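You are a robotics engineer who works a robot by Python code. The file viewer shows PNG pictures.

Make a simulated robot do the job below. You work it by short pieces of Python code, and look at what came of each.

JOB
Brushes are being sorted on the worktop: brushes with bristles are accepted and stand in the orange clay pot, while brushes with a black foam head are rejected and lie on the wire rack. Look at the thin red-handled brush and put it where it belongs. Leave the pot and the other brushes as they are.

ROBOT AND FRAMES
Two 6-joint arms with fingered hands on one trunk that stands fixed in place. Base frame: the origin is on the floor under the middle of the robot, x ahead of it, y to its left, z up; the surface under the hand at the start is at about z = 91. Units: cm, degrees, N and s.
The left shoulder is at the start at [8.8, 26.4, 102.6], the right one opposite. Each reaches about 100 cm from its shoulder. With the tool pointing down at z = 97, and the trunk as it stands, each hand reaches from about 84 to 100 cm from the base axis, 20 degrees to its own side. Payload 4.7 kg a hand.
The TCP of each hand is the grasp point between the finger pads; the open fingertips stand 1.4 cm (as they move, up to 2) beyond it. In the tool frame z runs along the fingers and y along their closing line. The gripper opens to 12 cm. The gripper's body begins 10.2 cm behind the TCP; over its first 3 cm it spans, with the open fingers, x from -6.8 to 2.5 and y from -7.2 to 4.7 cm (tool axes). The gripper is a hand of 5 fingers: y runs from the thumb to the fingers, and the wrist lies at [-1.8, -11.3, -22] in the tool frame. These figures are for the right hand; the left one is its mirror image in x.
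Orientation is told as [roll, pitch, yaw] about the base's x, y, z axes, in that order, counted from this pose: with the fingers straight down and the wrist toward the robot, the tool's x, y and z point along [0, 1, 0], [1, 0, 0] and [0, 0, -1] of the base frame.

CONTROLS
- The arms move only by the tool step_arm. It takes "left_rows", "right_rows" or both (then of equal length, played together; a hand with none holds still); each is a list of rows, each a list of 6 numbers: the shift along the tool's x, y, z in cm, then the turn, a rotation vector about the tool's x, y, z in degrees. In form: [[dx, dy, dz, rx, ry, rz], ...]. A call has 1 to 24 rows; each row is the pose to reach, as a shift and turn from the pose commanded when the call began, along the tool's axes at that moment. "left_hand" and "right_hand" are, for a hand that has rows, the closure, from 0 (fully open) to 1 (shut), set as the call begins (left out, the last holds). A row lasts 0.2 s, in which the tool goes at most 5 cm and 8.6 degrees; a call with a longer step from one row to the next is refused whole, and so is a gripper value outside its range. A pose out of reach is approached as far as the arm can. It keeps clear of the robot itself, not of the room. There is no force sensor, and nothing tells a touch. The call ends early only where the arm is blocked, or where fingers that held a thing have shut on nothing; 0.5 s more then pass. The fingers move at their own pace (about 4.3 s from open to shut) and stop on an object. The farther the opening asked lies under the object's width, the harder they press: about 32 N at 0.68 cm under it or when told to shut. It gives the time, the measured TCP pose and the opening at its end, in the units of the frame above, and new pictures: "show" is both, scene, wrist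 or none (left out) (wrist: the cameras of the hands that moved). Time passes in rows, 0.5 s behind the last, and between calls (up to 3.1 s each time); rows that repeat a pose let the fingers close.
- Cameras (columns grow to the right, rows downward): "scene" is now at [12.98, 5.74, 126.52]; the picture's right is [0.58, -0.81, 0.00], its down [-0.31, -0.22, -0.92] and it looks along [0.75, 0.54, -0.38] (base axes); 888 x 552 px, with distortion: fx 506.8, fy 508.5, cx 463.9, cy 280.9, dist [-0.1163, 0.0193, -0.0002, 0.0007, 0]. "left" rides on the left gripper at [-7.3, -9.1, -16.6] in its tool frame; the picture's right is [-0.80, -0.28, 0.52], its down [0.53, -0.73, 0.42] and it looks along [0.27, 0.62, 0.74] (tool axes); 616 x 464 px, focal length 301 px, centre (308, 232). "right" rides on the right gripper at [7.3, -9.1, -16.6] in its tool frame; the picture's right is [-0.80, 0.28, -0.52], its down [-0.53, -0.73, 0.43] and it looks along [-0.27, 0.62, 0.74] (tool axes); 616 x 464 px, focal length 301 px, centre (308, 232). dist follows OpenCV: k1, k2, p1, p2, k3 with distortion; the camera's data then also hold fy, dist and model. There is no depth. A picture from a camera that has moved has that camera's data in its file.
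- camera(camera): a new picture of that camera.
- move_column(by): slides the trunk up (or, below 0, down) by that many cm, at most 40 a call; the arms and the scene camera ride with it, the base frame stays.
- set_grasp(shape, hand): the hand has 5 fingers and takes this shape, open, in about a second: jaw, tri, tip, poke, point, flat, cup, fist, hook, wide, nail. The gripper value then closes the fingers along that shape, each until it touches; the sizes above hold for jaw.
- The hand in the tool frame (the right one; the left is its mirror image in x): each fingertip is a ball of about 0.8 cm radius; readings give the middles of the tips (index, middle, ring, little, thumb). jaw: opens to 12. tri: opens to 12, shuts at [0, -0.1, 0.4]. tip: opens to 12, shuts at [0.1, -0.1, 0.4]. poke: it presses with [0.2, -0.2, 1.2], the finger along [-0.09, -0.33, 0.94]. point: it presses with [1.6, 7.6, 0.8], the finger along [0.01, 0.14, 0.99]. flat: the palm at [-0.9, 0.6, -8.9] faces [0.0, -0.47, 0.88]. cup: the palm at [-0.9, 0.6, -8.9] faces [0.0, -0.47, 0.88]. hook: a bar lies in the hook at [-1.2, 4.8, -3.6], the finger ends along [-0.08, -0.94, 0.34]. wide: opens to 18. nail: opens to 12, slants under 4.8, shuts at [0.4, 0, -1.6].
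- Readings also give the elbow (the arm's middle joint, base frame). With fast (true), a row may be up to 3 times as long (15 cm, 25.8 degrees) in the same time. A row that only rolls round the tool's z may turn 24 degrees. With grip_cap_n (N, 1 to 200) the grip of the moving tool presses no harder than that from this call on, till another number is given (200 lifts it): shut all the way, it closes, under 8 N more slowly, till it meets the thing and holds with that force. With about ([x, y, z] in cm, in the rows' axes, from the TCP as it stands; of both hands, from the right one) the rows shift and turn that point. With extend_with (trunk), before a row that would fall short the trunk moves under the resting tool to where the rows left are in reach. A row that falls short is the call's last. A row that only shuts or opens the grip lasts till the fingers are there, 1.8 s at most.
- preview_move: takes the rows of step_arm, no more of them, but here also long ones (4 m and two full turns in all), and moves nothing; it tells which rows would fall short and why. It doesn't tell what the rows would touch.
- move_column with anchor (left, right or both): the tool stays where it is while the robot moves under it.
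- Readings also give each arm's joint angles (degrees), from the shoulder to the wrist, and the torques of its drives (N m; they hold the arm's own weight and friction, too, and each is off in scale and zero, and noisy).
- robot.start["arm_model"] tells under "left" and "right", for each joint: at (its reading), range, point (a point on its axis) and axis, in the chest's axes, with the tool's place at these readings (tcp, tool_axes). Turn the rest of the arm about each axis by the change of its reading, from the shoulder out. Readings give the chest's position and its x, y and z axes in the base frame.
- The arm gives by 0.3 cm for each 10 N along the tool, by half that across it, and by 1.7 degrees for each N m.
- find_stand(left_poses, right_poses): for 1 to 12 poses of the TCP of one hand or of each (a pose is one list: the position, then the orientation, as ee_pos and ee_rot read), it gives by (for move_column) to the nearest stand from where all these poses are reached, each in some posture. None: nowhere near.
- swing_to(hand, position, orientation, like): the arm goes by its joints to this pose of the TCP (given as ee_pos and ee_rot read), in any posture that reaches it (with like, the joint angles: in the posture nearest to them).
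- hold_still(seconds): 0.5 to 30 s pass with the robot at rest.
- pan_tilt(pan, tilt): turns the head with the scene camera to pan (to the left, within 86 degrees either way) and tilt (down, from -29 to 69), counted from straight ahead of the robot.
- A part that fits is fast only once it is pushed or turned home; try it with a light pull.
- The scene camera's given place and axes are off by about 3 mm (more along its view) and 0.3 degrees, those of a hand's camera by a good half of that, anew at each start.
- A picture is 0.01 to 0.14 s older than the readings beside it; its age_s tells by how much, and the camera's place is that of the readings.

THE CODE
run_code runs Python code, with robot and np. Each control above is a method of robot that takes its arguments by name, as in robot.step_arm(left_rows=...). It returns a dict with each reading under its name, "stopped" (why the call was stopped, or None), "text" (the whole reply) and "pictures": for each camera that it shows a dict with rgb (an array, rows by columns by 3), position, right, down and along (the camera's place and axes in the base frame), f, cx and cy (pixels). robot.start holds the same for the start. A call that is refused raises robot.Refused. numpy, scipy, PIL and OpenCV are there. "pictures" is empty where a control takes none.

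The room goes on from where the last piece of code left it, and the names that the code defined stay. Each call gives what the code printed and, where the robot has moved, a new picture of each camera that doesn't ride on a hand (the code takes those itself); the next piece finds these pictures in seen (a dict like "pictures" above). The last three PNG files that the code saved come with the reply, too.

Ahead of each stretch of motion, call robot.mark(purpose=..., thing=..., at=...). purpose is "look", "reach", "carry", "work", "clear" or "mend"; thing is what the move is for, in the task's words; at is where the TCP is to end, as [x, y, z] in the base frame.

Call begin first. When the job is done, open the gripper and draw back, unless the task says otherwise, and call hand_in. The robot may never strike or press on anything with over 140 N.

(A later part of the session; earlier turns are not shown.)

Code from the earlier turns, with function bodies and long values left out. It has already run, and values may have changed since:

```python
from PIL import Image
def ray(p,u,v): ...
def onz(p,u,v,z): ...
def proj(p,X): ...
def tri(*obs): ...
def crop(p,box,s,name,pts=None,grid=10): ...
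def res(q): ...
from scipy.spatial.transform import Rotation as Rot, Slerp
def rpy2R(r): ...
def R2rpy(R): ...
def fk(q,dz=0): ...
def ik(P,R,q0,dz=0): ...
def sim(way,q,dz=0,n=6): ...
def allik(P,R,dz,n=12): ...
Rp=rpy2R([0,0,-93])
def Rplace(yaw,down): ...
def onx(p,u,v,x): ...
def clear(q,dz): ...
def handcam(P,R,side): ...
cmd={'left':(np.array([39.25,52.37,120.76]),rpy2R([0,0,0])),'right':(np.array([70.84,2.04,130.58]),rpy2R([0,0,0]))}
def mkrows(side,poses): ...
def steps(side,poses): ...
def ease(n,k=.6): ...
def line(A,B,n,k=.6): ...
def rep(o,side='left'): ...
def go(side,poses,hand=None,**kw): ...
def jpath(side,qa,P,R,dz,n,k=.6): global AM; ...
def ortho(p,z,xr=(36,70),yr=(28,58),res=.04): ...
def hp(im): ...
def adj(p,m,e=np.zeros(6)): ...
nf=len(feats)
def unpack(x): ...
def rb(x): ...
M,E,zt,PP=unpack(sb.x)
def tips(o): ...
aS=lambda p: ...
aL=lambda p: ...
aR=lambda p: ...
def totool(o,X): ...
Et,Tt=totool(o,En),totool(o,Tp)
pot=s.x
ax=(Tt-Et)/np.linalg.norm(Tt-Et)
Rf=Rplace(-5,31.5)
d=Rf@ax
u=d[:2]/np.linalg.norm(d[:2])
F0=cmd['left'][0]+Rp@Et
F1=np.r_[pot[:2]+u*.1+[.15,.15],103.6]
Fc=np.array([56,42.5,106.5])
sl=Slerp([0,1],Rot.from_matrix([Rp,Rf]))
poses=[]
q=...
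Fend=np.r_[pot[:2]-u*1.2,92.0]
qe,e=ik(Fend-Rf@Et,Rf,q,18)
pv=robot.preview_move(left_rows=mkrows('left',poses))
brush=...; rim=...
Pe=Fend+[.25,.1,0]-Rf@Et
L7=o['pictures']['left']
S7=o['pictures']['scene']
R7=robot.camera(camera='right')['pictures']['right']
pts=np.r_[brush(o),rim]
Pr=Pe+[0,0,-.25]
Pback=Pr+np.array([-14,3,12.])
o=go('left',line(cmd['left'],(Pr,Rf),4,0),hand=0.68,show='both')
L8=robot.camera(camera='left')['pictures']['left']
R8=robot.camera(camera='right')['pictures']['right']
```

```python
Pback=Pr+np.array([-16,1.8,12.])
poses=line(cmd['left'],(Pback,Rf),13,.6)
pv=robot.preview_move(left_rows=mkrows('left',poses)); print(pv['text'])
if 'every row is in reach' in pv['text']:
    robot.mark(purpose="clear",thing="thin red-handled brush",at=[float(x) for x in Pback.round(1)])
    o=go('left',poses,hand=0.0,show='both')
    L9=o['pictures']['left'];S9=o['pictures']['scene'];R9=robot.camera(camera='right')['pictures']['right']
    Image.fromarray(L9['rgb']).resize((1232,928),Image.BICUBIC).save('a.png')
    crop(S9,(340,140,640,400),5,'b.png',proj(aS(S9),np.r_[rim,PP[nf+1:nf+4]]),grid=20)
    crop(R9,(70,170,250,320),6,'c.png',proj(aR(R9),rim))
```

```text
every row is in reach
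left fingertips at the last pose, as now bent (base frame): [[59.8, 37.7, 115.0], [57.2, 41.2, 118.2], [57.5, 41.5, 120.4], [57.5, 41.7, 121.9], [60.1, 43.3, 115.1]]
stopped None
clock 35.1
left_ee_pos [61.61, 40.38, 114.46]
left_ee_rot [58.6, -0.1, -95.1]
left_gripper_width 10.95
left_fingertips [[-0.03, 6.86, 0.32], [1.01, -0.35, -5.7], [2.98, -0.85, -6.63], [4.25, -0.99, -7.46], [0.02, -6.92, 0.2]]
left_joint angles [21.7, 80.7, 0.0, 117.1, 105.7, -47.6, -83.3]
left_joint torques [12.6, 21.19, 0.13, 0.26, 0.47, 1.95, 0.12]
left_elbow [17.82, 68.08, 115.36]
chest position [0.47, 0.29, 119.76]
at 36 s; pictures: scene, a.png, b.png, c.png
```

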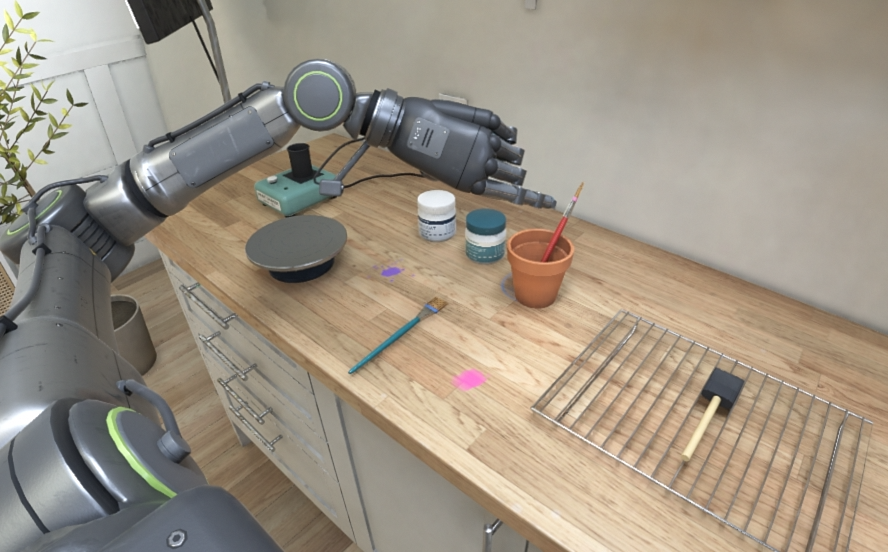

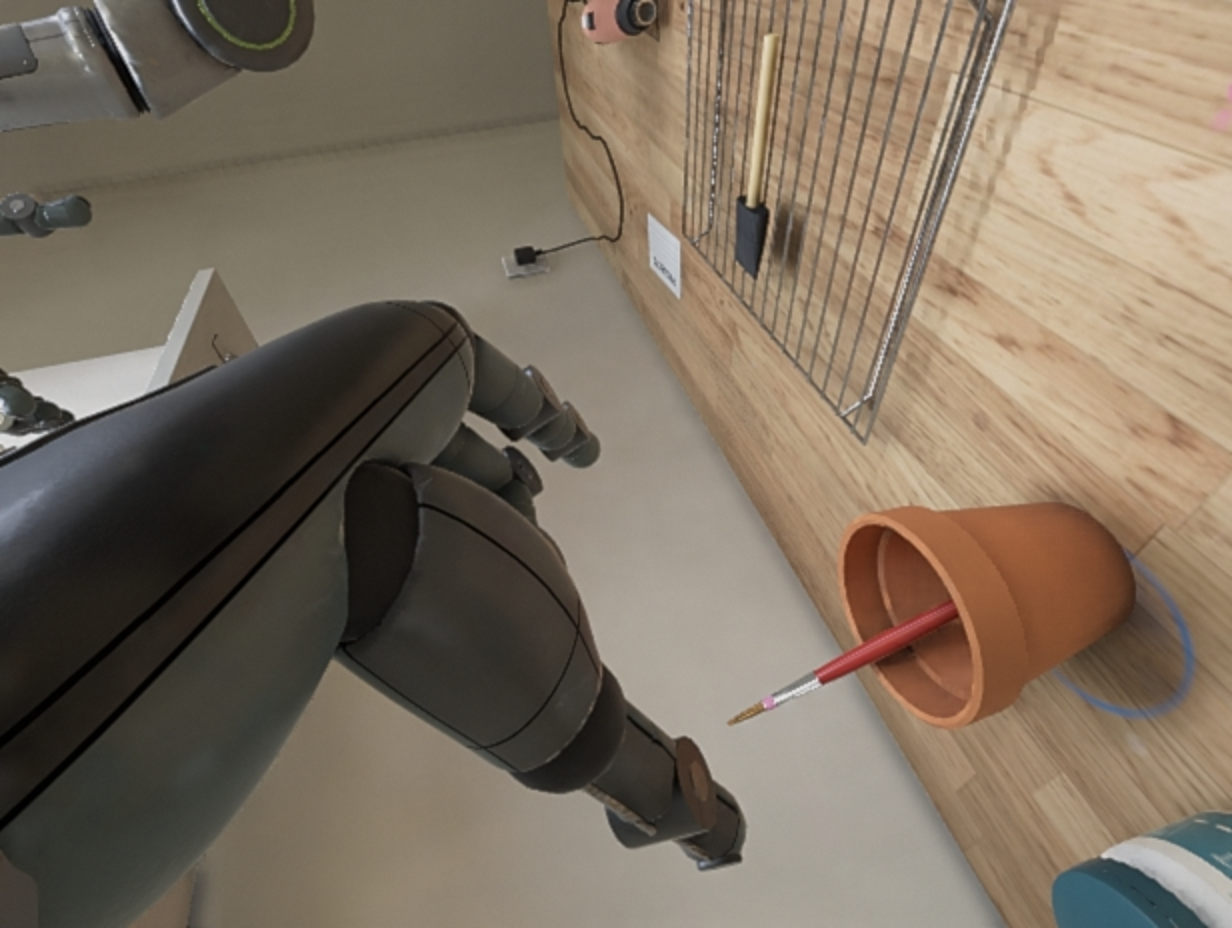

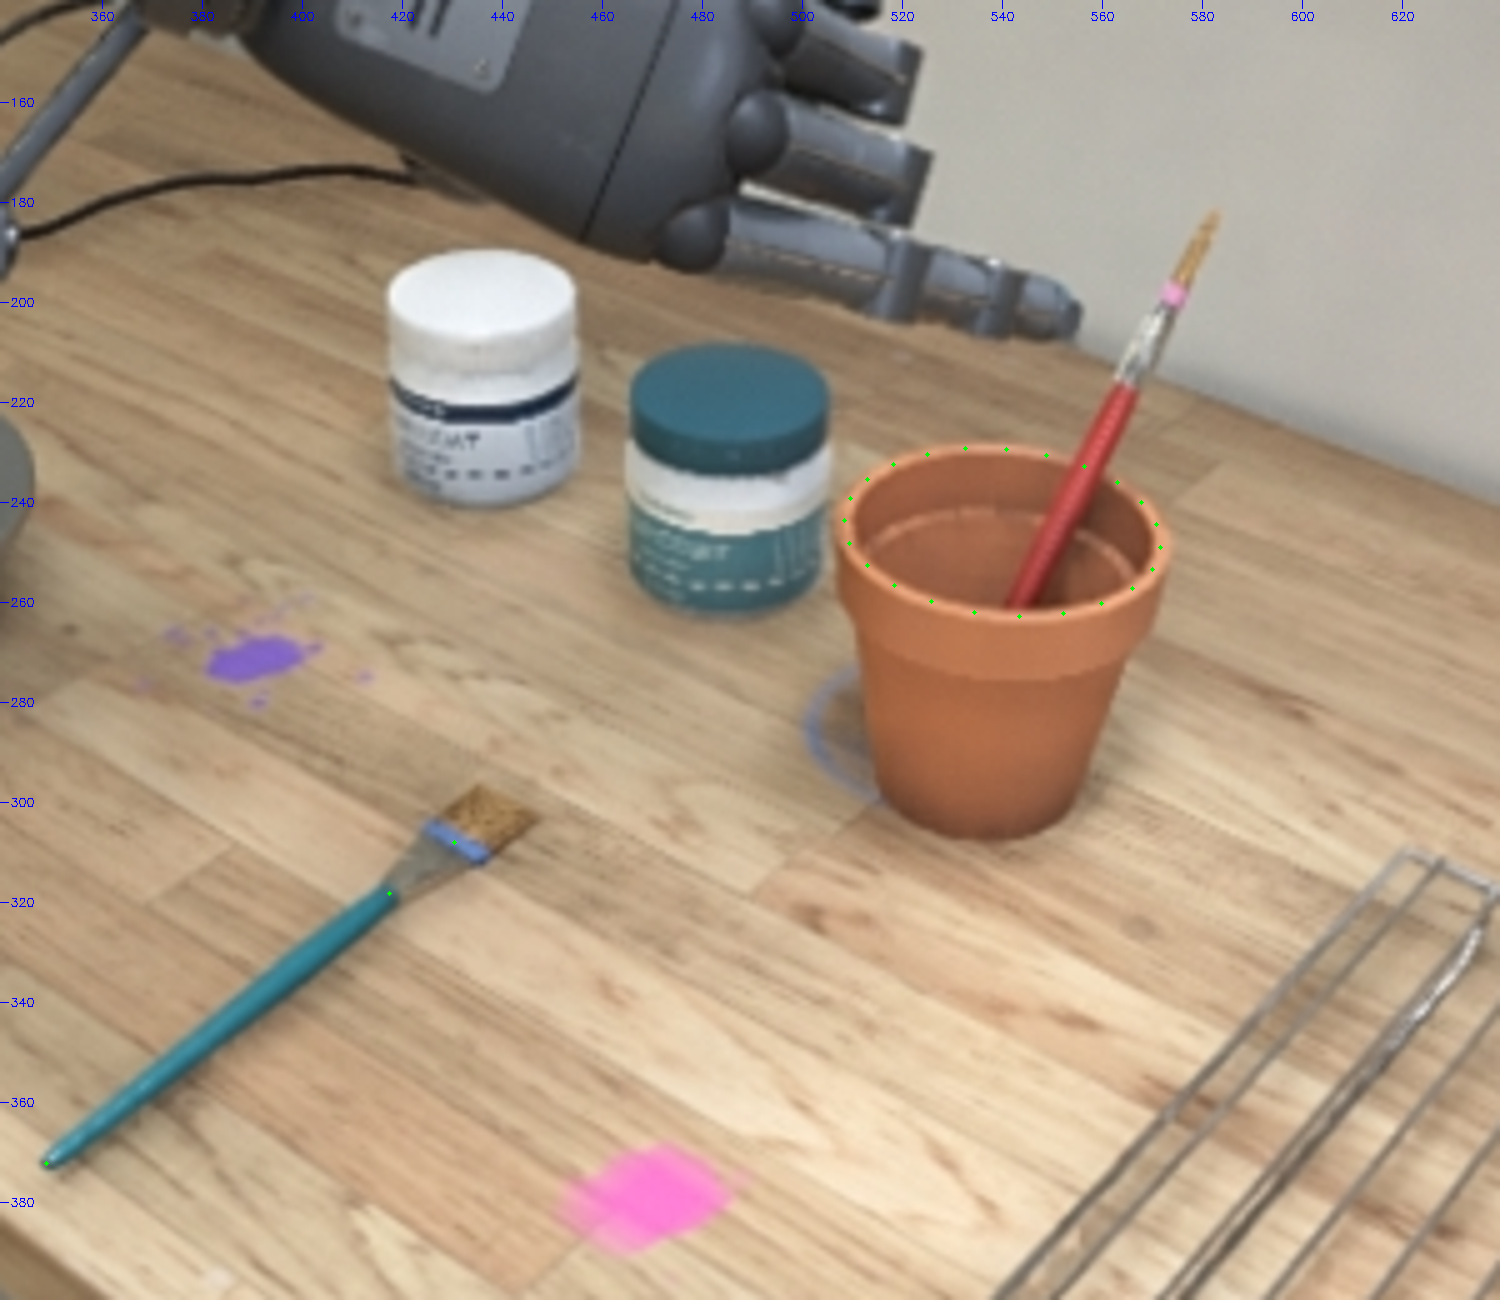

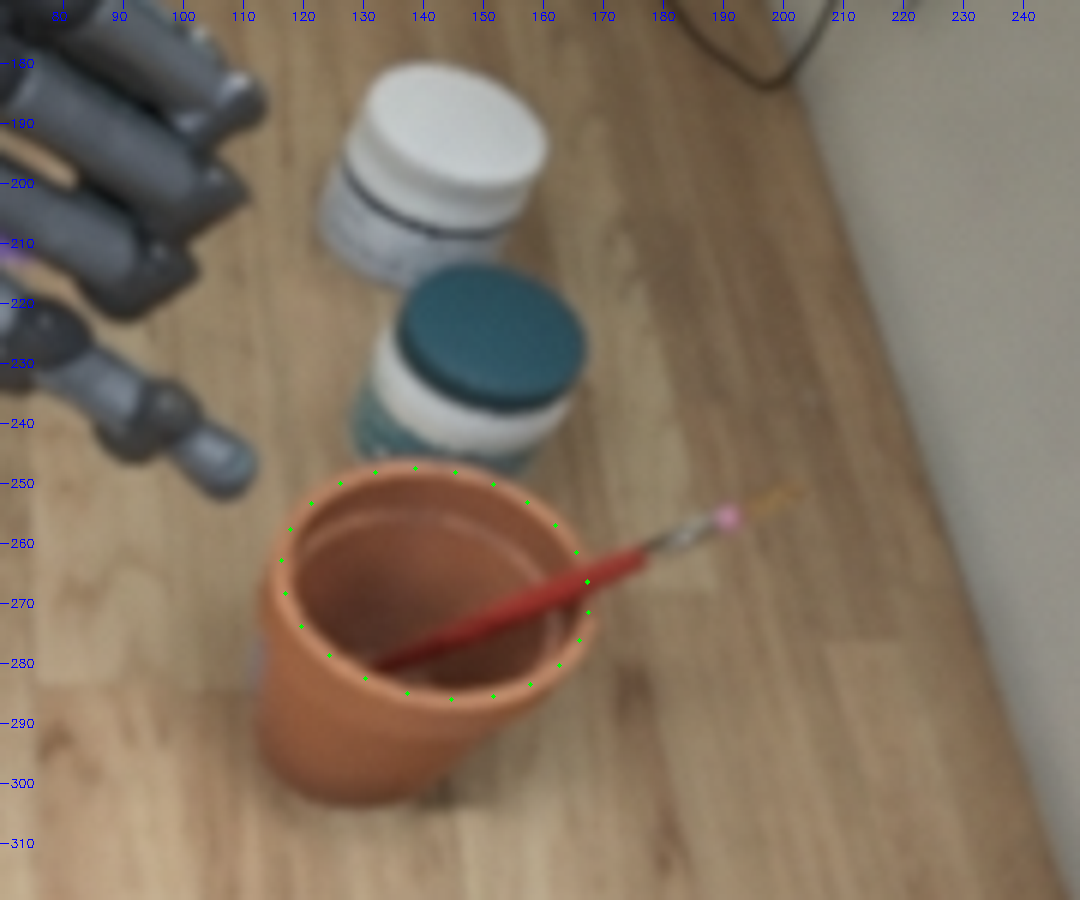

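Request:
hand_in()

```text
Handed in.
```

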